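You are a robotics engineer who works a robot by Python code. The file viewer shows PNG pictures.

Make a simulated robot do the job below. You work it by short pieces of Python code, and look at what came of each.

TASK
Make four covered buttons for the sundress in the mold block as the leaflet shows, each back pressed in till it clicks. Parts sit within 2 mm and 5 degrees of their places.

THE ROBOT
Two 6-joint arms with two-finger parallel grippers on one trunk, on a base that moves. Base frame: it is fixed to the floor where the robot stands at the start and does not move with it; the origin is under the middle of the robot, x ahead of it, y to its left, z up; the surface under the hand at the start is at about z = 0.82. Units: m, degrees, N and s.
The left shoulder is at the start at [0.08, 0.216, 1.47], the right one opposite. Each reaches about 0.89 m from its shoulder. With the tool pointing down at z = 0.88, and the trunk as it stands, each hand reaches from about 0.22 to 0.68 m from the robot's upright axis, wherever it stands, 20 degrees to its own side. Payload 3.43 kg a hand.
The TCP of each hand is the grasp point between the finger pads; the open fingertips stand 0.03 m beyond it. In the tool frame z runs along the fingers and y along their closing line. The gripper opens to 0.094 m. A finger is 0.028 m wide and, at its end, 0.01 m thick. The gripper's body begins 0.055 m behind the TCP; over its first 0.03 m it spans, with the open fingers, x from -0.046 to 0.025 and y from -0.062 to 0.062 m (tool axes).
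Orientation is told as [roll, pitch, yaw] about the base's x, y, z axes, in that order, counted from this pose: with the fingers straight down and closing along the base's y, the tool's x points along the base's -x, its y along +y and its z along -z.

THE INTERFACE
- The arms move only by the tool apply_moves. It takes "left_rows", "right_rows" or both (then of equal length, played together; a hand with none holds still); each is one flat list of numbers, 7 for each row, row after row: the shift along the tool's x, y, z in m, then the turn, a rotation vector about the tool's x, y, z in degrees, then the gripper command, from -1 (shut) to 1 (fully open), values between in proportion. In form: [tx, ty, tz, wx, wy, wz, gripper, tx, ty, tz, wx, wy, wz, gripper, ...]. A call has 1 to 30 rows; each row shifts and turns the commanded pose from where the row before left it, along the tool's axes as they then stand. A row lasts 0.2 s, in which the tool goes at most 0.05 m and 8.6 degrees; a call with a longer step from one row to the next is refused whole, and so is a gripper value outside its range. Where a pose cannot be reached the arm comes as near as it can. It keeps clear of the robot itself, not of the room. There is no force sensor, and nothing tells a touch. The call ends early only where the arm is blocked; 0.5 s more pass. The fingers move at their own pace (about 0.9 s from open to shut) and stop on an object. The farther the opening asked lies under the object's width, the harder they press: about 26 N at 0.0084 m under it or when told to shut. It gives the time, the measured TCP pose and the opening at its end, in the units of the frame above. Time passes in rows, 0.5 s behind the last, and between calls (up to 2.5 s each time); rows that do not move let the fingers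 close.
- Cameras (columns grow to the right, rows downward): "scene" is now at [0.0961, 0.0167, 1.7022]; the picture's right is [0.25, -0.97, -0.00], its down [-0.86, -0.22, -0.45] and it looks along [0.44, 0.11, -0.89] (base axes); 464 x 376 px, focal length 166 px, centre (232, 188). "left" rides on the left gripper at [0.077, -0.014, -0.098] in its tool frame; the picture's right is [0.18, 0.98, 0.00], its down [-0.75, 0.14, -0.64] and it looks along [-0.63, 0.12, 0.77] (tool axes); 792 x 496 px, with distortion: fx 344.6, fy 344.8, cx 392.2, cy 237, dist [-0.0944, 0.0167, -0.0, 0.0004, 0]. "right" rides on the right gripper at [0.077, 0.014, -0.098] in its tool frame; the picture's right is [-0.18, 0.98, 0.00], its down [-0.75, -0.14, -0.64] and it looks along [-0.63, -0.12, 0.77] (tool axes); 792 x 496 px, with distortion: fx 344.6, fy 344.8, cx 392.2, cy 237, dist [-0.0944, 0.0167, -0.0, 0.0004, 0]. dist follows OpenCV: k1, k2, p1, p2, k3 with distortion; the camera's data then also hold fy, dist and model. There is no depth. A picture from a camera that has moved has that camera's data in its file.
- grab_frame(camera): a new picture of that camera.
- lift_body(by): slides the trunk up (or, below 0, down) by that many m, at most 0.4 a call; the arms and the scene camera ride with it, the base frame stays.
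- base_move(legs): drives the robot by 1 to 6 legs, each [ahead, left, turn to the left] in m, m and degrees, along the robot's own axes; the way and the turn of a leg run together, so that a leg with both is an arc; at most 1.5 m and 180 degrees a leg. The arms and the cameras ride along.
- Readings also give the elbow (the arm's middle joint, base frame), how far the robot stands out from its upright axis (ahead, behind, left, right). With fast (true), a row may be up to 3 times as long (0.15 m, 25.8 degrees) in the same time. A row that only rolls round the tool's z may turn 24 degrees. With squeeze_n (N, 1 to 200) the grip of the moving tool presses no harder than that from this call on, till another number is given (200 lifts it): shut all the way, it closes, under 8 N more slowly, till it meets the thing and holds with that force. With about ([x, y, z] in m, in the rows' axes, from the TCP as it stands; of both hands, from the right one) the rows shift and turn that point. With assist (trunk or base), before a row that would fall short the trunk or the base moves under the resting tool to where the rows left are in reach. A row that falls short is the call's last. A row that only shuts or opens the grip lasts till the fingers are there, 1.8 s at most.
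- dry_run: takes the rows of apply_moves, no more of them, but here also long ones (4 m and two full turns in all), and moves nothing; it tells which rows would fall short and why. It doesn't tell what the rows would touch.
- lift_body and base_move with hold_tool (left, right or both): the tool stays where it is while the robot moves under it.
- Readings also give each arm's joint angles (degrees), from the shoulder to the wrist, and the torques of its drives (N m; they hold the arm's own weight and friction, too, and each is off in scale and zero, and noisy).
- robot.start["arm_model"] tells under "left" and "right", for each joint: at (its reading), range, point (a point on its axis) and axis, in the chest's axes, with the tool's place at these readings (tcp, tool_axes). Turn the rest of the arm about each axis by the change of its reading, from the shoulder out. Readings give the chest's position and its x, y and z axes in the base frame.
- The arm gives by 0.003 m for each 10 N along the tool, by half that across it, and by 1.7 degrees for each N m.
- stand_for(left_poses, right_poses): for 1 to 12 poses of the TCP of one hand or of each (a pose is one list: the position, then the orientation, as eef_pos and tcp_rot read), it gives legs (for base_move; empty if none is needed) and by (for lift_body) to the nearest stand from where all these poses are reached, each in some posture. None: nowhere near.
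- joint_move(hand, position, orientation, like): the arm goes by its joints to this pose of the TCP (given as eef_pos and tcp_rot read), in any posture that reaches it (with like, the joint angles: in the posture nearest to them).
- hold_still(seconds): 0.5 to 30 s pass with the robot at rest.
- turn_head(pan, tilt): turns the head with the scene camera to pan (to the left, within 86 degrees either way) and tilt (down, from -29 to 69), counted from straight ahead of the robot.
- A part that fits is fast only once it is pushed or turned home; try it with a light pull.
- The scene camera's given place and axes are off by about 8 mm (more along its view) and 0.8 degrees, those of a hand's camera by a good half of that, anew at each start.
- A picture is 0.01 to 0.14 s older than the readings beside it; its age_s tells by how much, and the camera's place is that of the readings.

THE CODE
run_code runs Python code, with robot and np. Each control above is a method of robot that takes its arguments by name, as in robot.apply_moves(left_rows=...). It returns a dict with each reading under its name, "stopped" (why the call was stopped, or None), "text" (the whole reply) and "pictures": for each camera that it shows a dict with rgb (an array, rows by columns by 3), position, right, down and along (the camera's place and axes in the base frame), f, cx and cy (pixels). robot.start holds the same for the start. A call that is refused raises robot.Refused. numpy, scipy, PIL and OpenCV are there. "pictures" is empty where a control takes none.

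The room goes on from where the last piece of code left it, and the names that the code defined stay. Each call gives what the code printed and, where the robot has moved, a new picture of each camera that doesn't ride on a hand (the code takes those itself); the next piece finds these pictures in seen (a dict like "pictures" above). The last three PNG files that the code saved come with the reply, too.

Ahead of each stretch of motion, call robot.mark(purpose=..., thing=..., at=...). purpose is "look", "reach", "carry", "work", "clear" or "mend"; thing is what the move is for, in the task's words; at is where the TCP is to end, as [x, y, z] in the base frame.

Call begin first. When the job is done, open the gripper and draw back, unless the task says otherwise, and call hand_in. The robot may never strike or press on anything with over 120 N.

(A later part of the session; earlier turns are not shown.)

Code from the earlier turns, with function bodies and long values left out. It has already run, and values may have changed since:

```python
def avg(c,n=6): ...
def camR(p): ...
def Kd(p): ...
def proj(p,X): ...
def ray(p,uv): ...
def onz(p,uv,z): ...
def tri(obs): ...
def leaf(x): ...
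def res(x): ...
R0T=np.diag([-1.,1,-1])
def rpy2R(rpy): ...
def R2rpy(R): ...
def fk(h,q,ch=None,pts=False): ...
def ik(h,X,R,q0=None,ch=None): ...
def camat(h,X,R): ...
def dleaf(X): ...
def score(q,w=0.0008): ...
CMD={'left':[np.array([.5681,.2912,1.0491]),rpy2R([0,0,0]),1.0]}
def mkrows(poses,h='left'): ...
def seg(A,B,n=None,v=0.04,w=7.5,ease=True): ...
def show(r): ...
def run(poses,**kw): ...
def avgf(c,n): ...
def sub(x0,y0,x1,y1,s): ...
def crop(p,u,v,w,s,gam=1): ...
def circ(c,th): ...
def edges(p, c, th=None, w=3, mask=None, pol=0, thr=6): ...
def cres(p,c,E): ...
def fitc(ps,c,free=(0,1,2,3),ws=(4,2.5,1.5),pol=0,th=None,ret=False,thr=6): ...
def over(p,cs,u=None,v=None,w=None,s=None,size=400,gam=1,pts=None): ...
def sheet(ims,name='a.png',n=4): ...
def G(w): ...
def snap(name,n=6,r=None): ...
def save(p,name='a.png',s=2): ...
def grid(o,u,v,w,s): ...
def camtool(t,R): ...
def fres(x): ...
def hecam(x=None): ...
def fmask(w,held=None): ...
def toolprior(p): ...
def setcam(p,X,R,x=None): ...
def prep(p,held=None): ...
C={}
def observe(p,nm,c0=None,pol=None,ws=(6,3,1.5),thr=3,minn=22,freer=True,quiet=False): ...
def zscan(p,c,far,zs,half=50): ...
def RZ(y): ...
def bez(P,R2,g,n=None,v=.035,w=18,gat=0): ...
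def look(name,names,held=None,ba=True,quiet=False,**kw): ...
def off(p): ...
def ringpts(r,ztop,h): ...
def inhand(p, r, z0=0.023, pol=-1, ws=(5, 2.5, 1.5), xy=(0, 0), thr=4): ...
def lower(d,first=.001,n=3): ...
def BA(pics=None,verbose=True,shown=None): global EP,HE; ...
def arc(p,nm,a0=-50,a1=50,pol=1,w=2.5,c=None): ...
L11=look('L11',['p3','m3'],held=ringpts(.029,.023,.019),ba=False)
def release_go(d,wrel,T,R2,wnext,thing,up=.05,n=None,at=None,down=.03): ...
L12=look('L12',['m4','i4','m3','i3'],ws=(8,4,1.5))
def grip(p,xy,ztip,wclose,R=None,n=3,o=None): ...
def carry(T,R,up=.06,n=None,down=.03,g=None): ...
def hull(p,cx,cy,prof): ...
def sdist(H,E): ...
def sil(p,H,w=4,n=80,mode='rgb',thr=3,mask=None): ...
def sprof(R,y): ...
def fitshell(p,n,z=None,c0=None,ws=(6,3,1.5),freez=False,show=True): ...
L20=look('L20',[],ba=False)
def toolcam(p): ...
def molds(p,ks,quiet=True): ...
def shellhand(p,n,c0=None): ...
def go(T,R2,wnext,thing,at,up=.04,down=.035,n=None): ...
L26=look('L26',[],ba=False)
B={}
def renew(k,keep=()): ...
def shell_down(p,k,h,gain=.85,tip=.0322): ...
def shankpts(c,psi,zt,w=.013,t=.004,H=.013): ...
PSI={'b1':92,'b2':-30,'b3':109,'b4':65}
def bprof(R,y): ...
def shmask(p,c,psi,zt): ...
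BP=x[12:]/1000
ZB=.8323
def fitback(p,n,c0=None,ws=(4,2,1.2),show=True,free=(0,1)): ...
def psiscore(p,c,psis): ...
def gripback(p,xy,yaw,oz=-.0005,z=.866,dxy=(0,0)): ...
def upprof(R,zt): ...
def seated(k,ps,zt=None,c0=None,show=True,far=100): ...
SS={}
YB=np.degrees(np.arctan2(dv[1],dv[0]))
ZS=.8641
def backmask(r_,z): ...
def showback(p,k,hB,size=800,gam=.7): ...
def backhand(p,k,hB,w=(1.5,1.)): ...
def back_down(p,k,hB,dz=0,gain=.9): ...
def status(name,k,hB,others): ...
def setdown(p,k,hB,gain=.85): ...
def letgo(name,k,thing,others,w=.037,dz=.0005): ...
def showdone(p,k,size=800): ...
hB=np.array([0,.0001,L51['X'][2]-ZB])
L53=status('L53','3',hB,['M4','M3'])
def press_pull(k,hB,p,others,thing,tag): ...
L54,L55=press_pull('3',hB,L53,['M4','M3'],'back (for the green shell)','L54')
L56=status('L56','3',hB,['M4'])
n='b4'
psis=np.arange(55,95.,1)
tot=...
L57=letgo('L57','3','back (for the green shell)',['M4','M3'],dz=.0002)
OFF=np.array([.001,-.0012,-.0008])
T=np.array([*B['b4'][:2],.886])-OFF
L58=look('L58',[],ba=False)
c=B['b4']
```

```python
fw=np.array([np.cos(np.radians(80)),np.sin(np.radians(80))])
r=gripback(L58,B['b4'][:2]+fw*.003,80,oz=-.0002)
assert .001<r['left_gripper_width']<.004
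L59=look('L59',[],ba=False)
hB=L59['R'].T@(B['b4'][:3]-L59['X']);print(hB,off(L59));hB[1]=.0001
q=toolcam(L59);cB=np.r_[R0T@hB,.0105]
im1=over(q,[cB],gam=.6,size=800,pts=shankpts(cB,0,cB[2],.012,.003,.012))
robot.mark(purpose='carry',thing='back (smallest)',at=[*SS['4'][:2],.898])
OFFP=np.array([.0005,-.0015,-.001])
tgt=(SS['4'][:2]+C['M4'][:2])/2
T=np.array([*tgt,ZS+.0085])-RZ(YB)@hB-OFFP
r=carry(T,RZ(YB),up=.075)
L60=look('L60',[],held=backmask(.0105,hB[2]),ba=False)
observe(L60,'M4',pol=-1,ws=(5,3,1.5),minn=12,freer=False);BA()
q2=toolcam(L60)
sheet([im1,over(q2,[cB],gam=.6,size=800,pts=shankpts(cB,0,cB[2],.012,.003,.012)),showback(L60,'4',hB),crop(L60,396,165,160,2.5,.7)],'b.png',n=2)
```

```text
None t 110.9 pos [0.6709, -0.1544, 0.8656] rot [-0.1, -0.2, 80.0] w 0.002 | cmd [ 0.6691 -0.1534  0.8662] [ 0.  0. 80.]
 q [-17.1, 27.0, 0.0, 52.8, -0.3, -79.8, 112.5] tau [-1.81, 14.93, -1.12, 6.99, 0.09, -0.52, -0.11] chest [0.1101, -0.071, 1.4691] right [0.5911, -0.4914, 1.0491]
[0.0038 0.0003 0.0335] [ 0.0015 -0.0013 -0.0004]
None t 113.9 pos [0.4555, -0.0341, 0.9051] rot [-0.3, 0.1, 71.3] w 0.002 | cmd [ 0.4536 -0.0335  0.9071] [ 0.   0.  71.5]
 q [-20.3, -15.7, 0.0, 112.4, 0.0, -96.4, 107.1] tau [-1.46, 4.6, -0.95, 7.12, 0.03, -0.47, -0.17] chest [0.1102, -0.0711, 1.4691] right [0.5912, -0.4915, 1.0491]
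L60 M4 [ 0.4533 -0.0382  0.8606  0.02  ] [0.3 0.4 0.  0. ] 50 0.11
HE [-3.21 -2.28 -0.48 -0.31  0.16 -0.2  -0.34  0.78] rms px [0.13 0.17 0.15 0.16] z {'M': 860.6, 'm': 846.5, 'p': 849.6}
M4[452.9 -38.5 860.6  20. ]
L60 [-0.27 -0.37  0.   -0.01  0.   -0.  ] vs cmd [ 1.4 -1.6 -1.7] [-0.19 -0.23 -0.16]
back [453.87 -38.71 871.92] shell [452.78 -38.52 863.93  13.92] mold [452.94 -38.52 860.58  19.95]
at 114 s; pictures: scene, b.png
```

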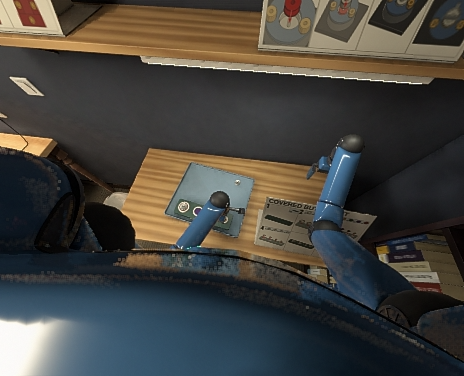

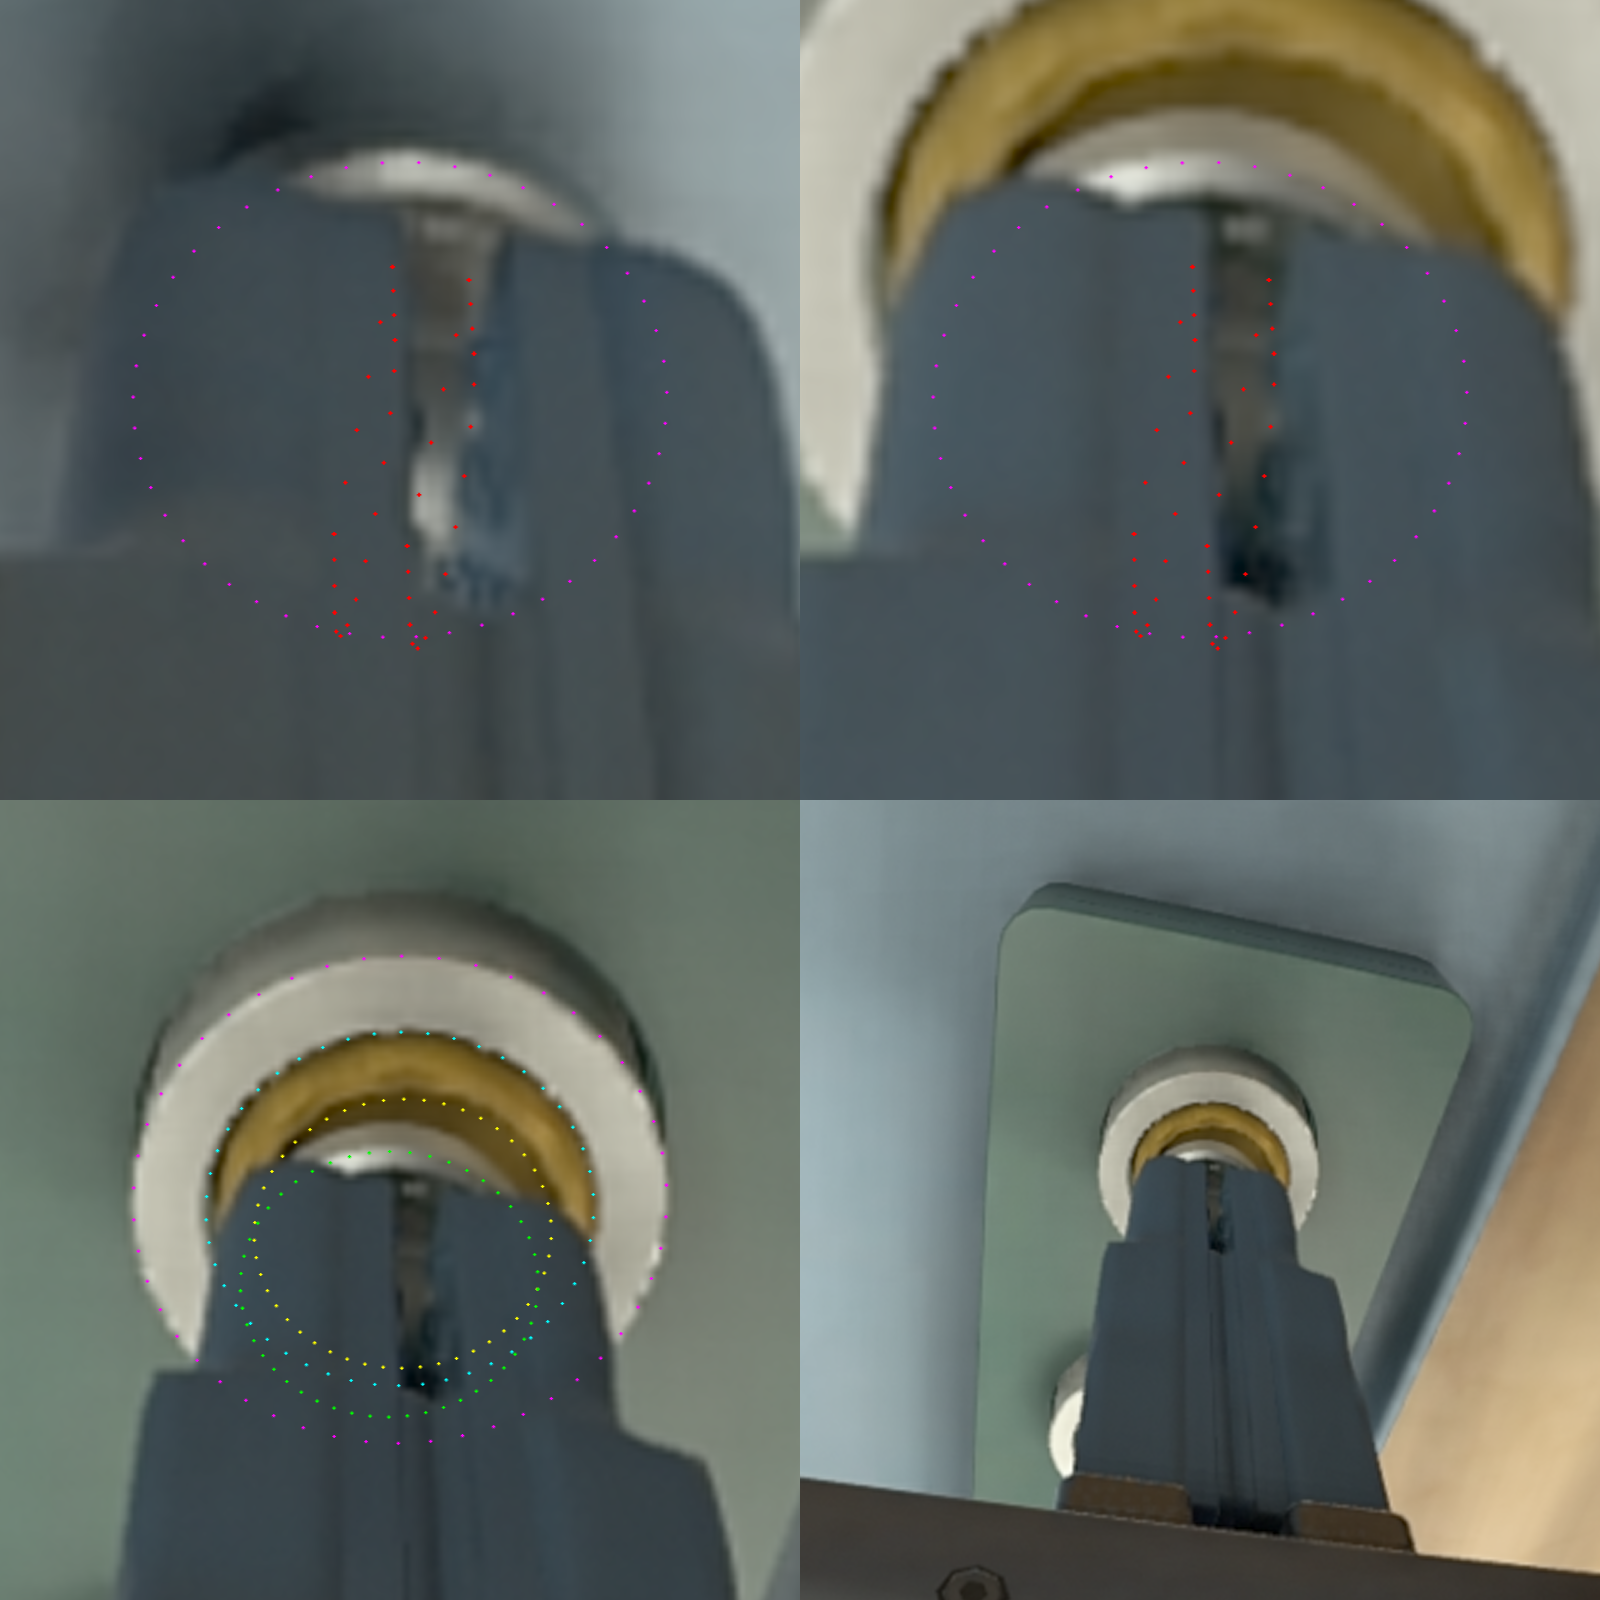

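```python
r=back_down(L60,'4',hB,gain=.85)
L61=status('L61','4',hB,['M4'])
sheet([showback(L61,'4',hB),crop(L61,396,165,60,800/120,.7)],'b.png',n=2)
```

```text
d [-0.8534  0.1627 -7.8226]
None t 115.2 pos [0.4535, -0.036, 0.8992] rot [-0.3, 0.1, 71.3] w 0.002 | cmd [ 0.4528 -0.0333  0.8992] [ 0.   0.  71.5]
 q [-20.3, -15.9, 0.0, 111.3, 0.0, -95.0, 107.1] tau [-1.2, 3.97, -1.11, 7.03, 0.12, -0.49, -0.17] chest [0.1109, -0.0702, 1.4694] right [0.591, -0.4914, 1.0493]
L61 TCP [453.58 -34.33 898.75] vs cmd [ 0.79 -1.   -0.49] rot [-0.22 -0.25 -0.19] back [452.42 -38.   865.29]
back [452.42 -38.   865.29] shell [452.78 -38.52 863.93  13.92] mold [452.96 -38.52 860.56  19.95]
at 115 s; pictures: scene, b.png
```

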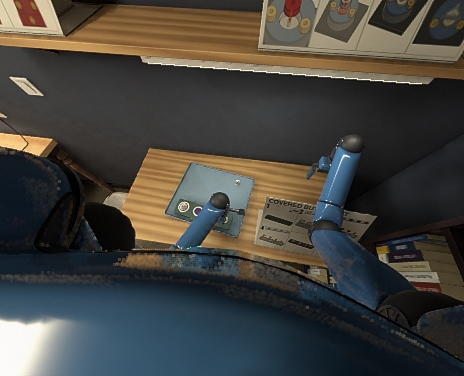

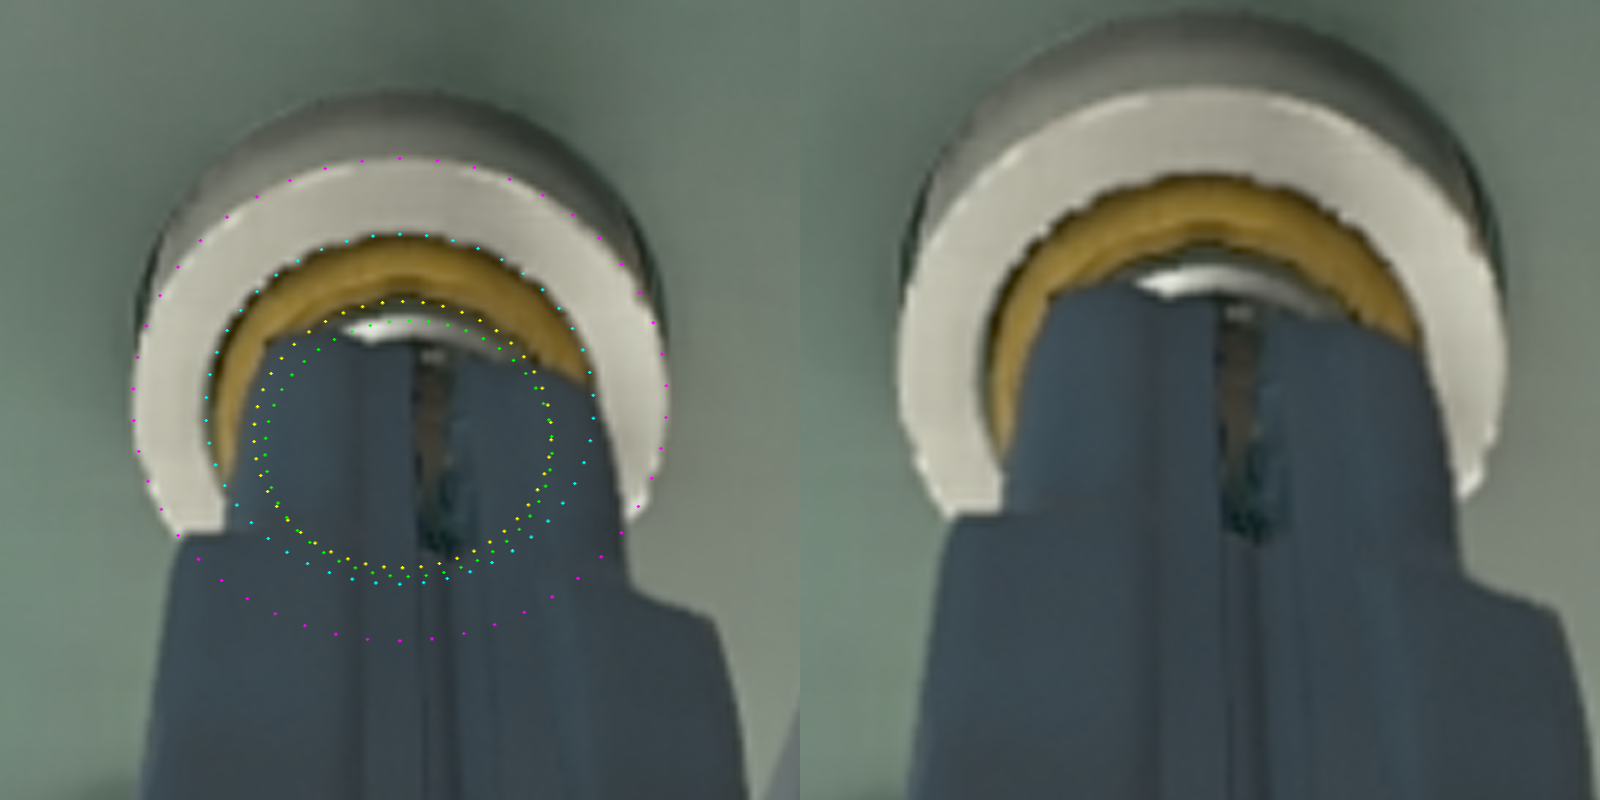

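```python
def press_pull(k,hB,p,others,thing,tag,dxy=(0,0),deep=.0085,up=.0022):
    robot.mark(purpose='work',thing=thing,at=list(p['X']-[0,0,.001]))
    X,R,g_=CMD['left'];X=X+[dxy[0],dxy[1],0]
    run([(X+[0,0,-z*deep],R,g_) for z in (.15,.5,.82,1)])
    a=status(tag+'a',k,hB,others)
    run([(X+[0,0,z],R,g_) for z in (-.0045,-.0005,up)])
    b=status(tag+'b',k,hB,others[:1] if k!='4' else [])
    return a,b
L62,L63=press_pull('4',hB,L61,['M4'],'back (smallest)','L62',dxy=(.0003,-.0005),deep=.009,up=.0015)
sheet([crop(p,396,160,50,6,.6) for p in (L61,L62,L63)],'b.png',n=3)
```

```text
None t 116.2 pos [0.4534, -0.0353, 0.8975] rot [-0.5, 0.1, 71.2] w 0.002 | cmd [ 0.4531 -0.0338  0.8902] [ 0.   0.  71.5]
 q [-20.2, -15.8, 0.0, 110.7, 0.1, -94.5, 106.9] tau [-0.85, -0.5, -0.76, 0.32, -0.25, 0.26, -0.09] chest [0.1096, -0.0708, 1.4705] right [0.5886, -0.4925, 1.0493]
L62a TCP [453.86 -34.78 897.1 ] vs cmd [ 0.77 -0.95  6.86] rot [-0.33 -0.36 -0.23] back [452.77 -38.5  863.65]
None t 117.1 pos [0.4528, -0.0344, 0.8995] rot [-0.4, 0.1, 71.3] w 0.002 | cmd [ 0.4531 -0.0338  0.9007] [ 0.   0.  71.5]
 q [-20.4, -15.9, 0.0, 111.5, 0.0, -95.3, 107.1] tau [-1.2, 4.11, -1.25, 7.13, 0.06, -0.51, -0.08] chest [0.1105, -0.0717, 1.4693] right [0.5912, -0.4903, 1.0497]
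L62b TCP [453.18 -34.51 900.  ] vs cmd [ 0.09 -0.68 -0.75] rot [-0.17 -0.27 -0.22] back [452.04 -38.14 866.54]
at 117 s; pictures: scene, b.png
```

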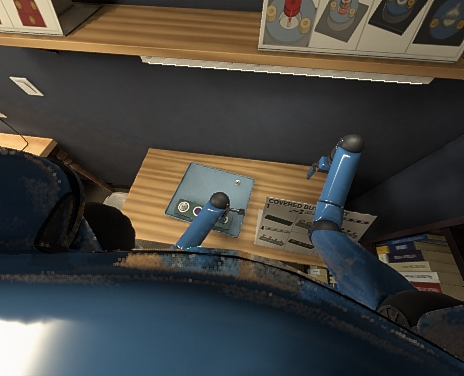

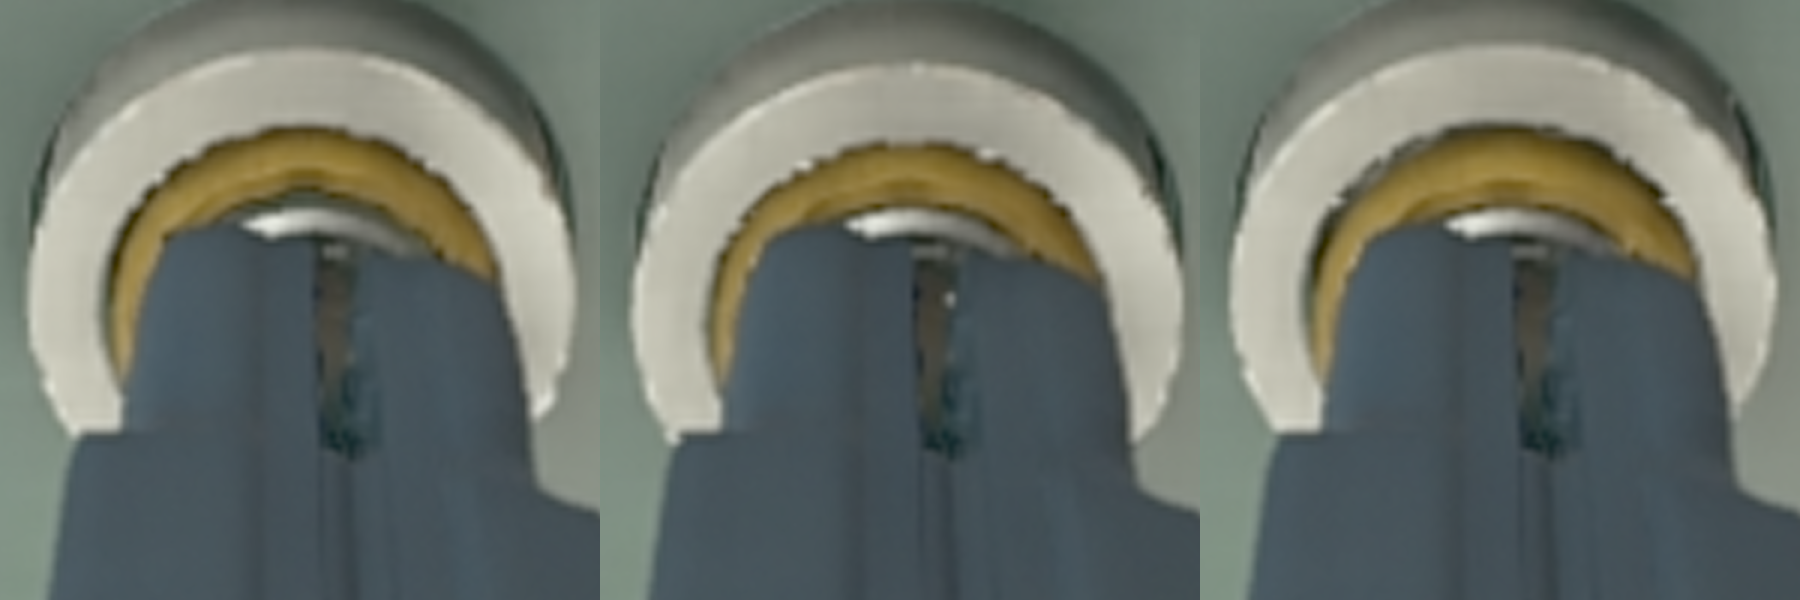

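```python
observe(L63,'M4',pol=-1,ws=(4,2,1.5),minn=12,freer=False);BA()
r=setdown(L63,'4',hB,gain=.7)
L64=status('L64','4',hB,[])
print(C['p4'],fitc([L64],C['M4'],free=(0,1),pol=-1,ws=(3,1.5)))
sheet([crop(p,396,160,50,6,.6) for p in (L62,L63,L64)],'b.png',n=3)
for yw in (140,137,134):
    X,R,g_=CMD['left'];T=np.array([*B['b2'][:2],.886])
    print(yw,robot.dry_run(left_rows=mkrows(bez([X+[0,0,.035],X+[0,0,.045],T+[0,0,.05],T],RZ(yw),g_)+[(T-[0,0,.02],RZ(yw),g_)]))['text'])
```

```text
L62b M4 [ 0.4525 -0.0385  0.8606  0.02  ] [-0.4  0.   0.   0. ] 45 0.12
HE [-3.21 -2.28 -0.48 -0.3   0.16 -0.2  -0.34  0.78] rms px [0.16 0.13 0.12 0.17] z {'M': 860.6, 'm': 846.5, 'p': 849.6}
M4[452.9 -38.5 860.6  20. ]
L62b [ 0.42  0.05 -0.23  0.   -0.01  0.  ] vs cmd [ 0.5 -0.6 -1. ] [-0.17 -0.28 -0.22]
d [ 0.1997 -0.7806 -3.3086]
None t 117.8 pos [0.4544, -0.0352, 0.8957] rot [-0.3, 0.1, 71.3] w 0.002 | cmd [ 0.4533 -0.0346  0.8974] [ 0.   0.  71.5]
 q [-20.6, -15.9, 0.0, 111.0, 0.0, -94.8, 107.4] tau [-1.15, 2.6, -0.72, 6.35, 0.2, -0.55, -0.16] chest [0.1106, -0.0717, 1.4695] right [0.5913, -0.4903, 1.0494]
L64 TCP [453.75 -35.69 896.58] vs cmd [ 0.46 -1.07 -0.86] rot [-0.2  -0.25 -0.14] back [452.6  -39.33 863.12]
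[ 0.4527 -0.0392  0.8496  0.0208] (array([ 0.453 , -0.0395,  0.8606,  0.02  ]), ([48], 0.12))
140 every row is in reach
137 every row is in reach
134 every row is in reach
at 118 s; pictures: scene, b.png
```

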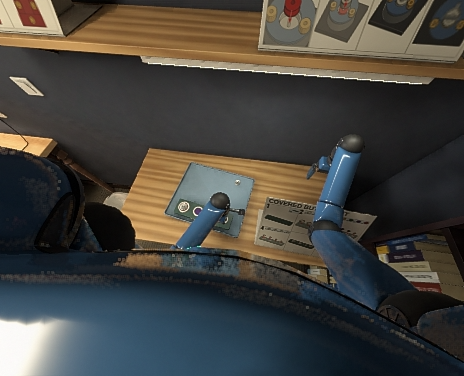

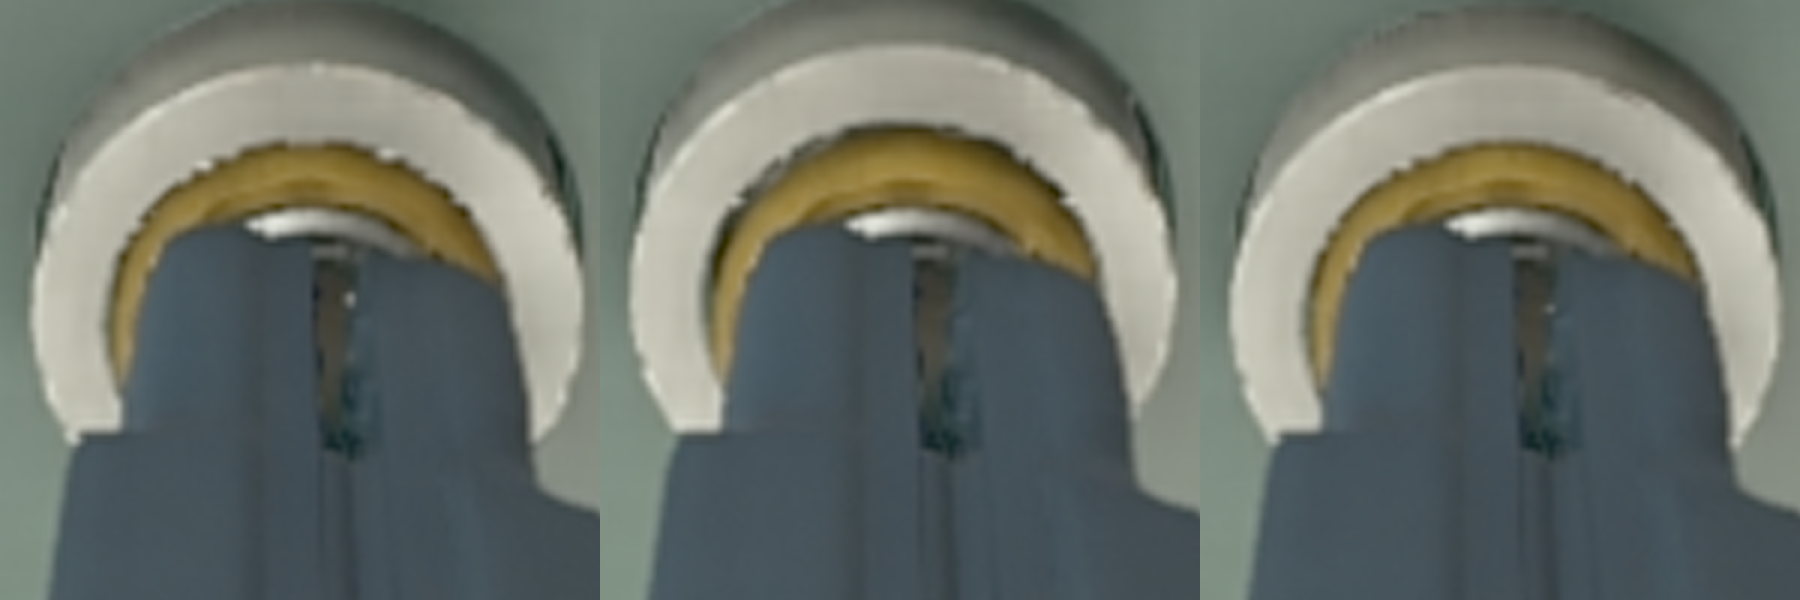

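```python
L65=letgo('L65','4','back (smallest)',['M4'],dz=.0006)
sheet([showdone(L65,'4'),crop(L65,396,165,70,800/140,.7)],'b.png',n=2)
PSI['b2']=140.
OFF=np.array([.001,-.0014,-.0005])
T=np.array([*B['b2'][:2],.886])-OFF
r=go(T,RZ(139),.037,'back (for the purple shell)',[*B['b2'][:2],.866],down=.05,up=.045)
L66=look('L66',[],ba=False);print(off(L66))
c=B['b2'];sheet([over(L66,[[c[0],c[1],z,r_] for r_,z in bprof(c[3],BP)],gam=1.,size=900,pts=shankpts(c,PSI['b2'],c[2],.012,.003,.012))],'a.png',n=1)
```

```text
None t 118.8 pos [0.4537, -0.0354, 0.8972] rot [-0.3, -0.1, 71.3] w 0.0372 | cmd [ 0.4533 -0.0346  0.898 ] [ 0.   0.  71.5]
 q [-20.9, -15.7, 0.0, 110.9, -0.3, -94.9, 107.6] tau [-1.3, 3.31, -0.76, 7.68, 0.01, -0.54, -0.06] chest [0.1108, -0.0717, 1.4694] right [0.5913, -0.4903, 1.0493]
L65 M4 [ 0.4532 -0.0392  0.8606  0.02  ] [ 0.3 -0.7  0.   0. ] 56 0.21
HE [-3.21 -2.28 -0.48 -0.3   0.16 -0.2  -0.34  0.78] rms px [0.13 0.12 0.17 0.13] z {'M': 860.6, 'm': 846.5, 'p': 849.6}
M4[453.2 -39.4 860.6  20. ]
L65 [-0.   -0.   -0.39 -0.01  0.01 -0.  ] vs cmd [ 0.5 -1.4 -1.1] [ 0.06 -0.33 -0.18]
None t 122.0 pos [0.6823, -0.1173, 0.8869] rot [-0.4, -0.3, 138.8] w 0.0372 | cmd [ 0.6819 -0.1154  0.8865] [  0.   0. 139.]
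 q [-12.7, 24.1, 0.0, 61.3, -0.3, -85.5, 167.0] tau [-1.63, 14.92, -1.16, 7.45, -0.04, -0.36, -0.09] chest [0.1115, -0.0714, 1.4704] right [0.5912, -0.4902, 1.0491]
[ 0.0006 -0.0015  0.0004]
at 122 s; pictures: scene, b.png, a.png
```

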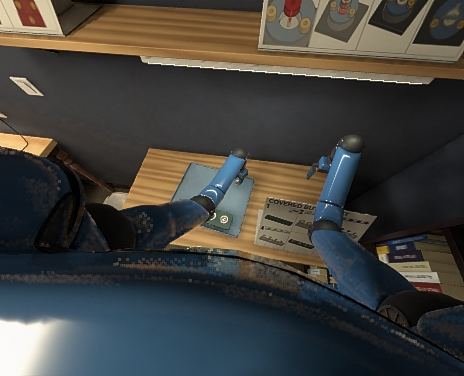

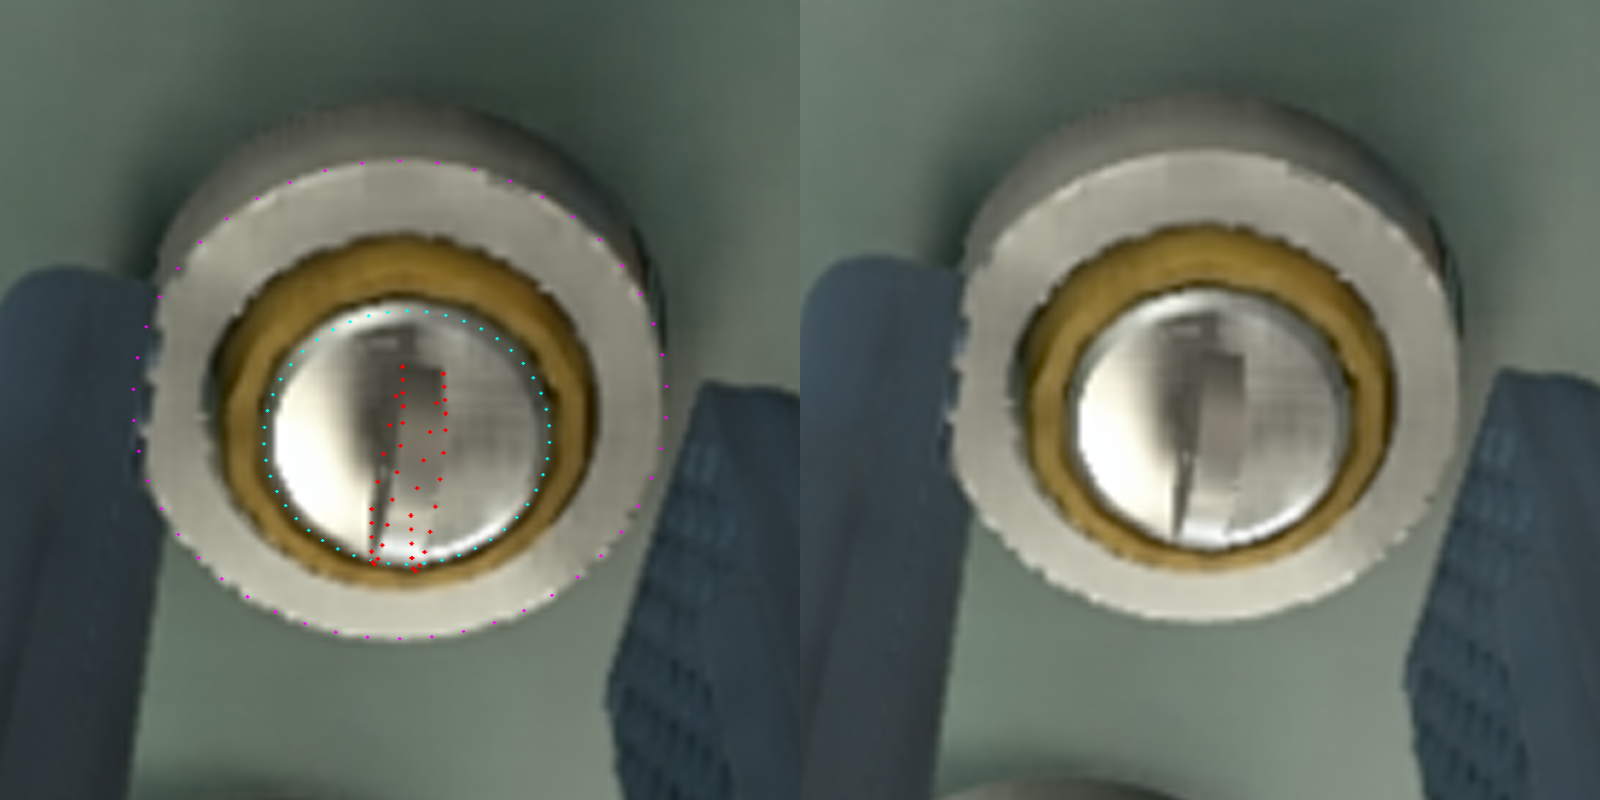

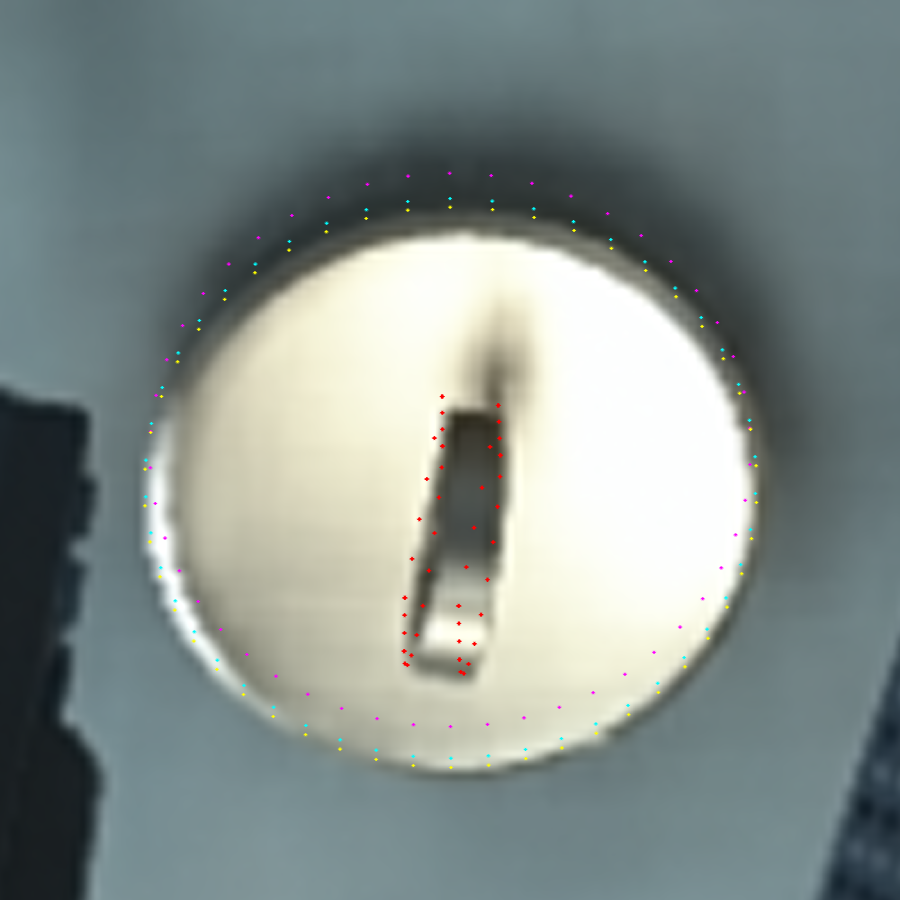

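```python
a=np.radians(140);fw=np.array([np.cos(a),np.sin(a)]);lf=np.array([-fw[1],fw[0]])
bxy=B['b2'][:2]+fw*.0005+lf*.0004
r=gripback(L66,bxy,140,oz=0)
assert .001<r['left_gripper_width']<.004
L67=look('L67',[],ba=False)
hB=L67['R'].T@(np.r_[bxy,ZB]-L67['X']);print(hB,off(L67));hB[1]=.0001
q=toolcam(L67);cB=np.r_[R0T@hB,.0165]
im1=over(q,[cB],gam=.6,size=800,pts=shankpts(cB,0,cB[2],.012,.003,.012))
robot.mark(purpose='carry',thing='back (for the purple shell)',at=[*SS['2'][:2],.898])
OFFP=np.array([.0005,-.0014,-.0008])
tgt=(SS['2'][:2]+C['M2'][:2])/2
T=np.array([*tgt,ZS+.0085])-RZ(YB)@hB-OFFP
r=carry(T,RZ(YB),up=.08,down=.035)
L68=look('L68',[],held=backmask(.0165,hB[2]),ba=False)
observe(L68,'M3',pol=-1,ws=(5,3,1.5),minn=12,freer=False);observe(L68,'M2',pol=-1,ws=(5,3,1.5),minn=12,freer=False);BA()
q2=toolcam(L68);h2=backhand(L68,'2',hB)
sheet([im1,over(q2,[cB],gam=.6,size=800,pts=shankpts(cB,0,cB[2],.012,.003,.012)),showback(L68,'2',hB),crop(L68,396,165,160,2.5,.7)],'b.png',n=2)
```

```text
None t 123.5 pos [0.6819, -0.1165, 0.8652] rot [-0.3, 0.4, 139.9] w 0.002 | cmd [ 0.6816 -0.1152  0.866 ] [  0.   0. 140.]
 q [-12.6, 24.6, 0.0, 56.6, -0.1, -80.8, 167.9] tau [-1.32, 15.6, -0.79, 6.98, 0.1, -0.49, -0.18] chest [0.1111, -0.0713, 1.4704] right [0.5908, -0.4902, 1.0493]
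[-0.0003  0.0001  0.0329] [ 0.0006 -0.0016 -0.0008]
None t 127.0 pos [0.5002, 0.0994, 0.9041] rot [-0.3, 0.1, 71.7] w 0.002 | cmd [0.4983 0.1    0.9063] [ 0.   0.  71.5]
 q [11.9, -16.2, 0.0, 112.6, 0.1, -96.3, 75.3] tau [-1.52, 3.89, -1.13, 7.3, -0.06, -0.4, -0.08] chest [0.1112, -0.0713, 1.4704] right [0.5909, -0.4901, 1.0493]
L68 M3 [0.4757 0.0269 0.8606 0.0229] [ 0.9 -0.1  0.   0. ] 30 0.06
L68 M2 [0.4995 0.0988 0.8606 0.026 ] [ 0.8 -0.2  0.   0. ] 47 0.1
HE [-3.22 -2.27 -0.44 -0.3   0.16 -0.2  -0.34  0.77] rms px [0.12 0.17 0.13 0.18] z {'M': 860.5, 'm': 846.5, 'p': 849.5}
M3[474.9  27.  860.5  22.9]  M2[498.7  99.  860.5  26. ]
L68 [-0.79  0.17 -0.01  0.    0.01 -0.01] vs cmd [ 1.5 -0.5 -1.3] [-0.09 -0.17  0.19]
back in hand fwd,left [0.92 0.08] 27 0.25
back [499.94  99.73 872.1 ] shell [498.94  98.82 863.93  19.9 ] mold [498.7   99.01 860.54  25.97]
at 127 s; pictures: scene, b.png
```

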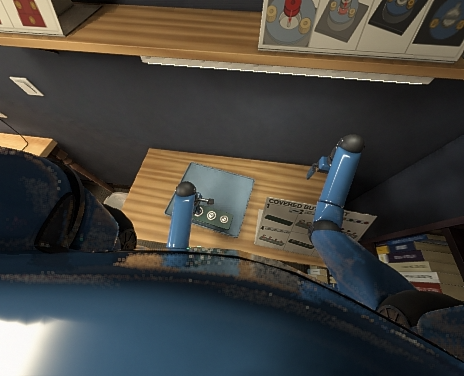

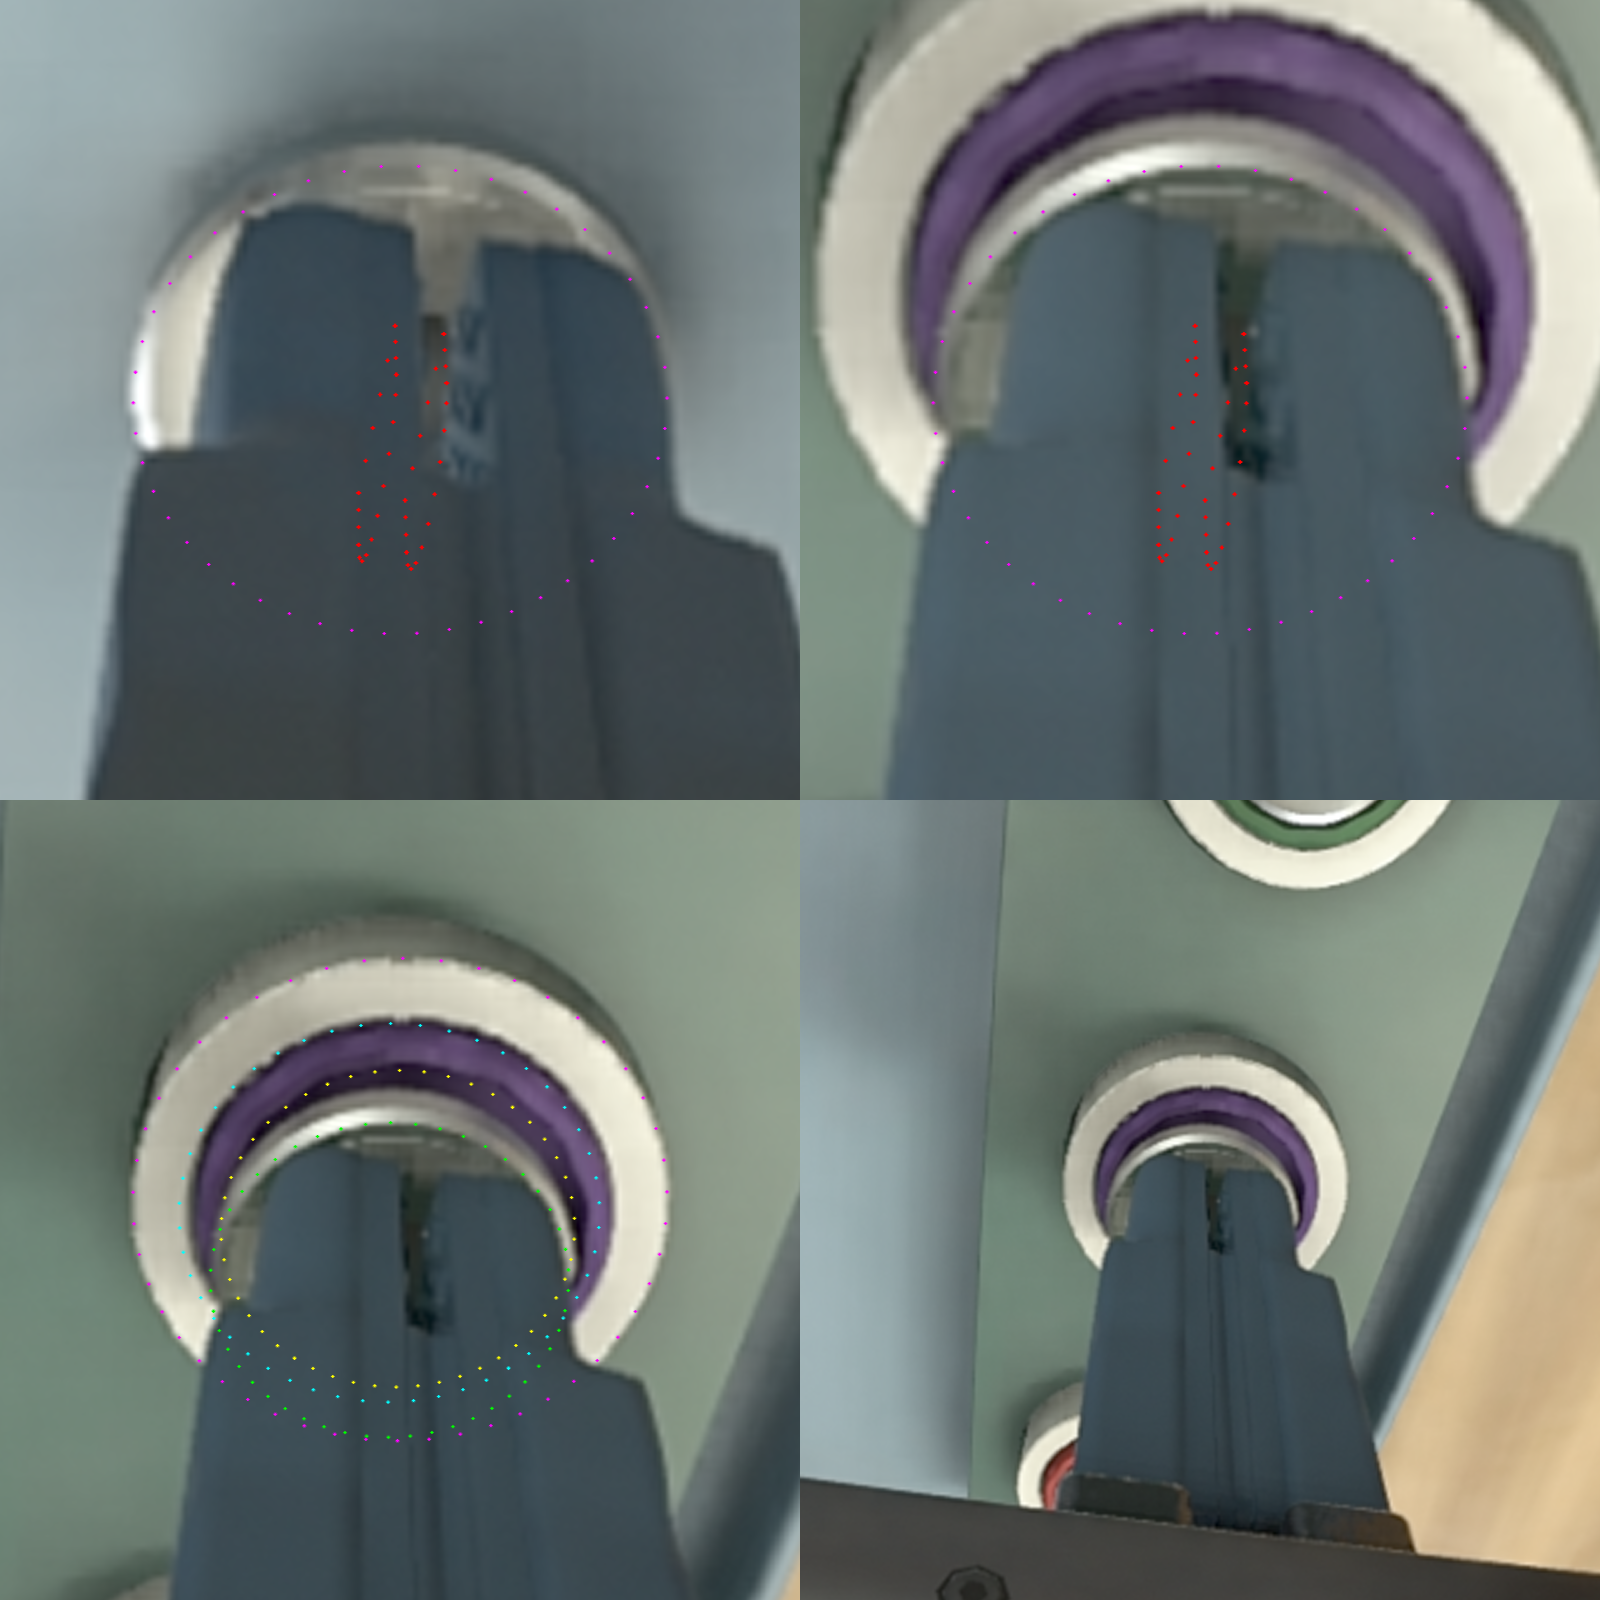

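```python
hB=np.array([.0006,.0001,.0333]);hB=backhand(L68,'2',hB)
assert 0<hB[0]<.0013 and abs(hB[1])<.0005
hB[1]=.00012
r=back_down(L68,'2',hB,gain=.75)
L69=status('L69','2',hB,['M3','M2'])
sheet([showback(L69,'2',hB),crop(L69,396,165,65,800/130,.7)],'b.png',n=2)
```

```text
back in hand fwd,left [-0.6   0.22] 36 0.07
d [-0.6127  0.0287 -7.5764]
None t 128.3 pos [0.498, 0.099, 0.8979] rot [-0.3, 0.1, 71.7] w 0.002 | cmd [0.4977 0.1    0.8987] [ 0.   0.  71.5]
 q [11.7, -16.3, 0.0, 111.6, 0.1, -95.1, 75.5] tau [-1.86, 4.11, -1.24, 7.16, 0.11, -0.42, -0.01] chest [0.1111, -0.0712, 1.4704] right [0.5908, -0.4901, 1.0493]
L69 TCP [498.72  98.58 898.59] vs cmd [ 1.03 -1.45 -0.11] rot [-0.14 -0.21  0.24] back [498.54  97.97 865.29]
back [498.54  97.97 865.29] shell [498.94  98.82 863.93  19.9 ] mold [498.7   99.   860.55  25.97]
at 128 s; pictures: scene, b.png
```

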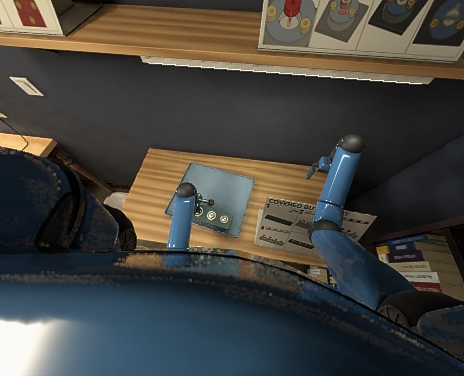

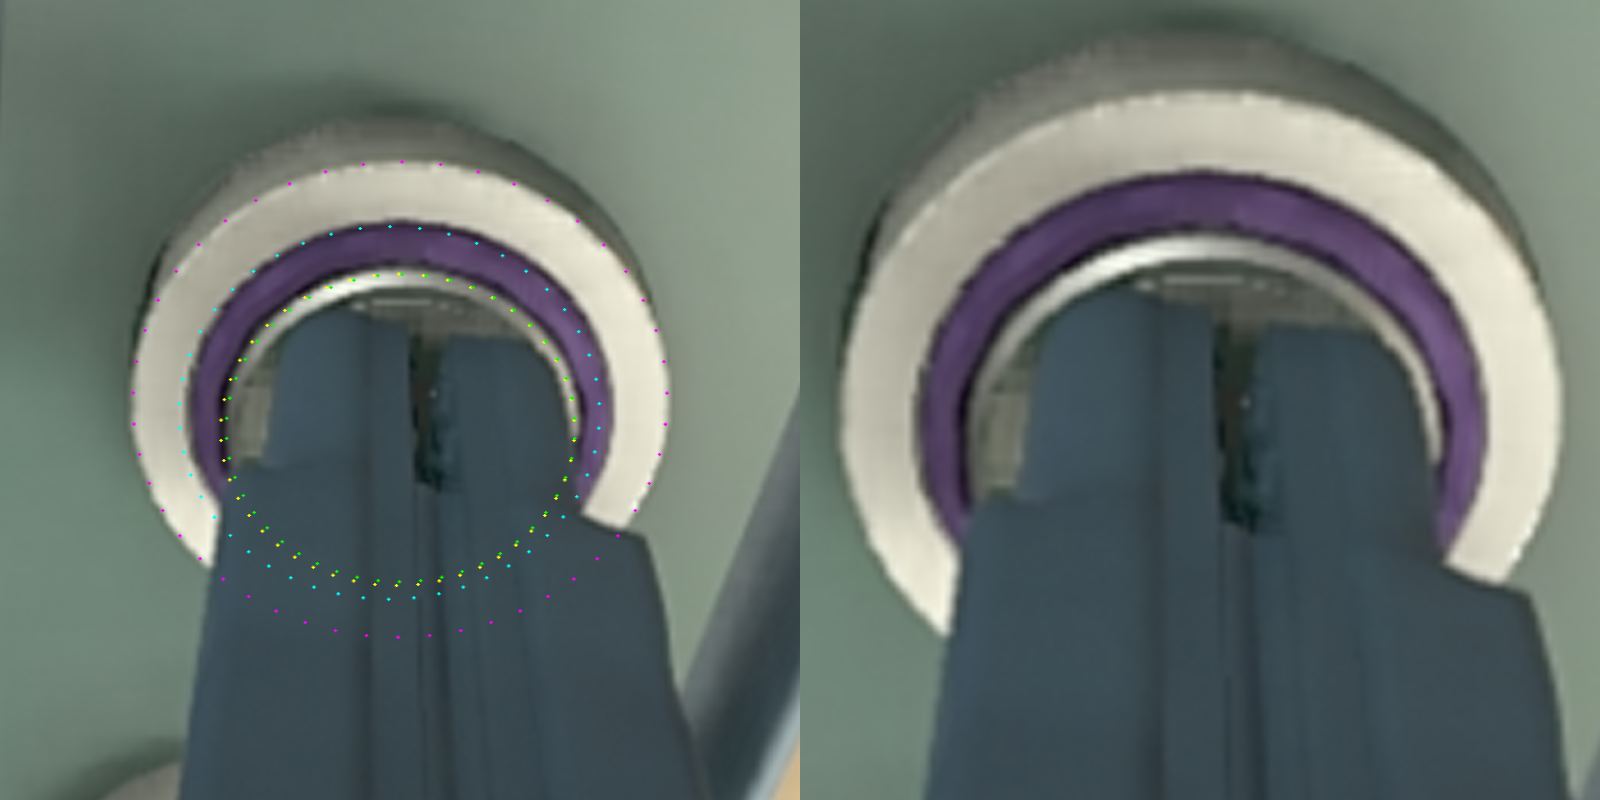

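```python
L70,L71=press_pull('2',hB,L69,['M3','M2'],'back (for the purple shell)','L70',dxy=(.0003,.0006),deep=.009,up=.0015)
sheet([crop(p,396,165,60,5,.6) for p in (L69,L70,L71)],'b.png',n=3)
```

```text
None t 129.1 pos [0.4987, 0.0979, 0.8969] rot [-0.5, -0.1, 71.8] w 0.002 | cmd [0.498  0.1006 0.8897] [ 0.   0.  71.5]
 q [11.8, -16.2, 0.0, 111.0, 0.1, -94.4, 75.4] tau [-1.13, -0.09, -1.28, 1.38, 0.42, -0.14, -0.14] chest [0.1096, -0.0721, 1.4701] right [0.5893, -0.4905, 1.0499]
L70a TCP [498.81  98.82 897.11] vs cmd [ 0.82 -1.81  7.41] rot [-0.02 -0.49  0.29] back [498.8   98.28 863.81]
None t 130.1 pos [0.4982, 0.0988, 0.8994] rot [-0.2, 0.1, 71.8] w 0.002 | cmd [0.498  0.1006 0.9002] [ 0.   0.  71.5]
 q [11.8, -16.3, 0.0, 111.8, 0.1, -95.4, 75.4] tau [-1.26, 3.3, -1.06, 7.39, 0.1, -0.49, -0.12] chest [0.1116, -0.0716, 1.4703] right [0.5902, -0.4914, 1.0483]
L70b TCP [498.75  99.04 899.76] vs cmd [ 0.76 -1.59 -0.45] rot [-0.05 -0.12  0.21] back [498.52  98.48 866.46]
at 130 s; pictures: scene, b.png
```

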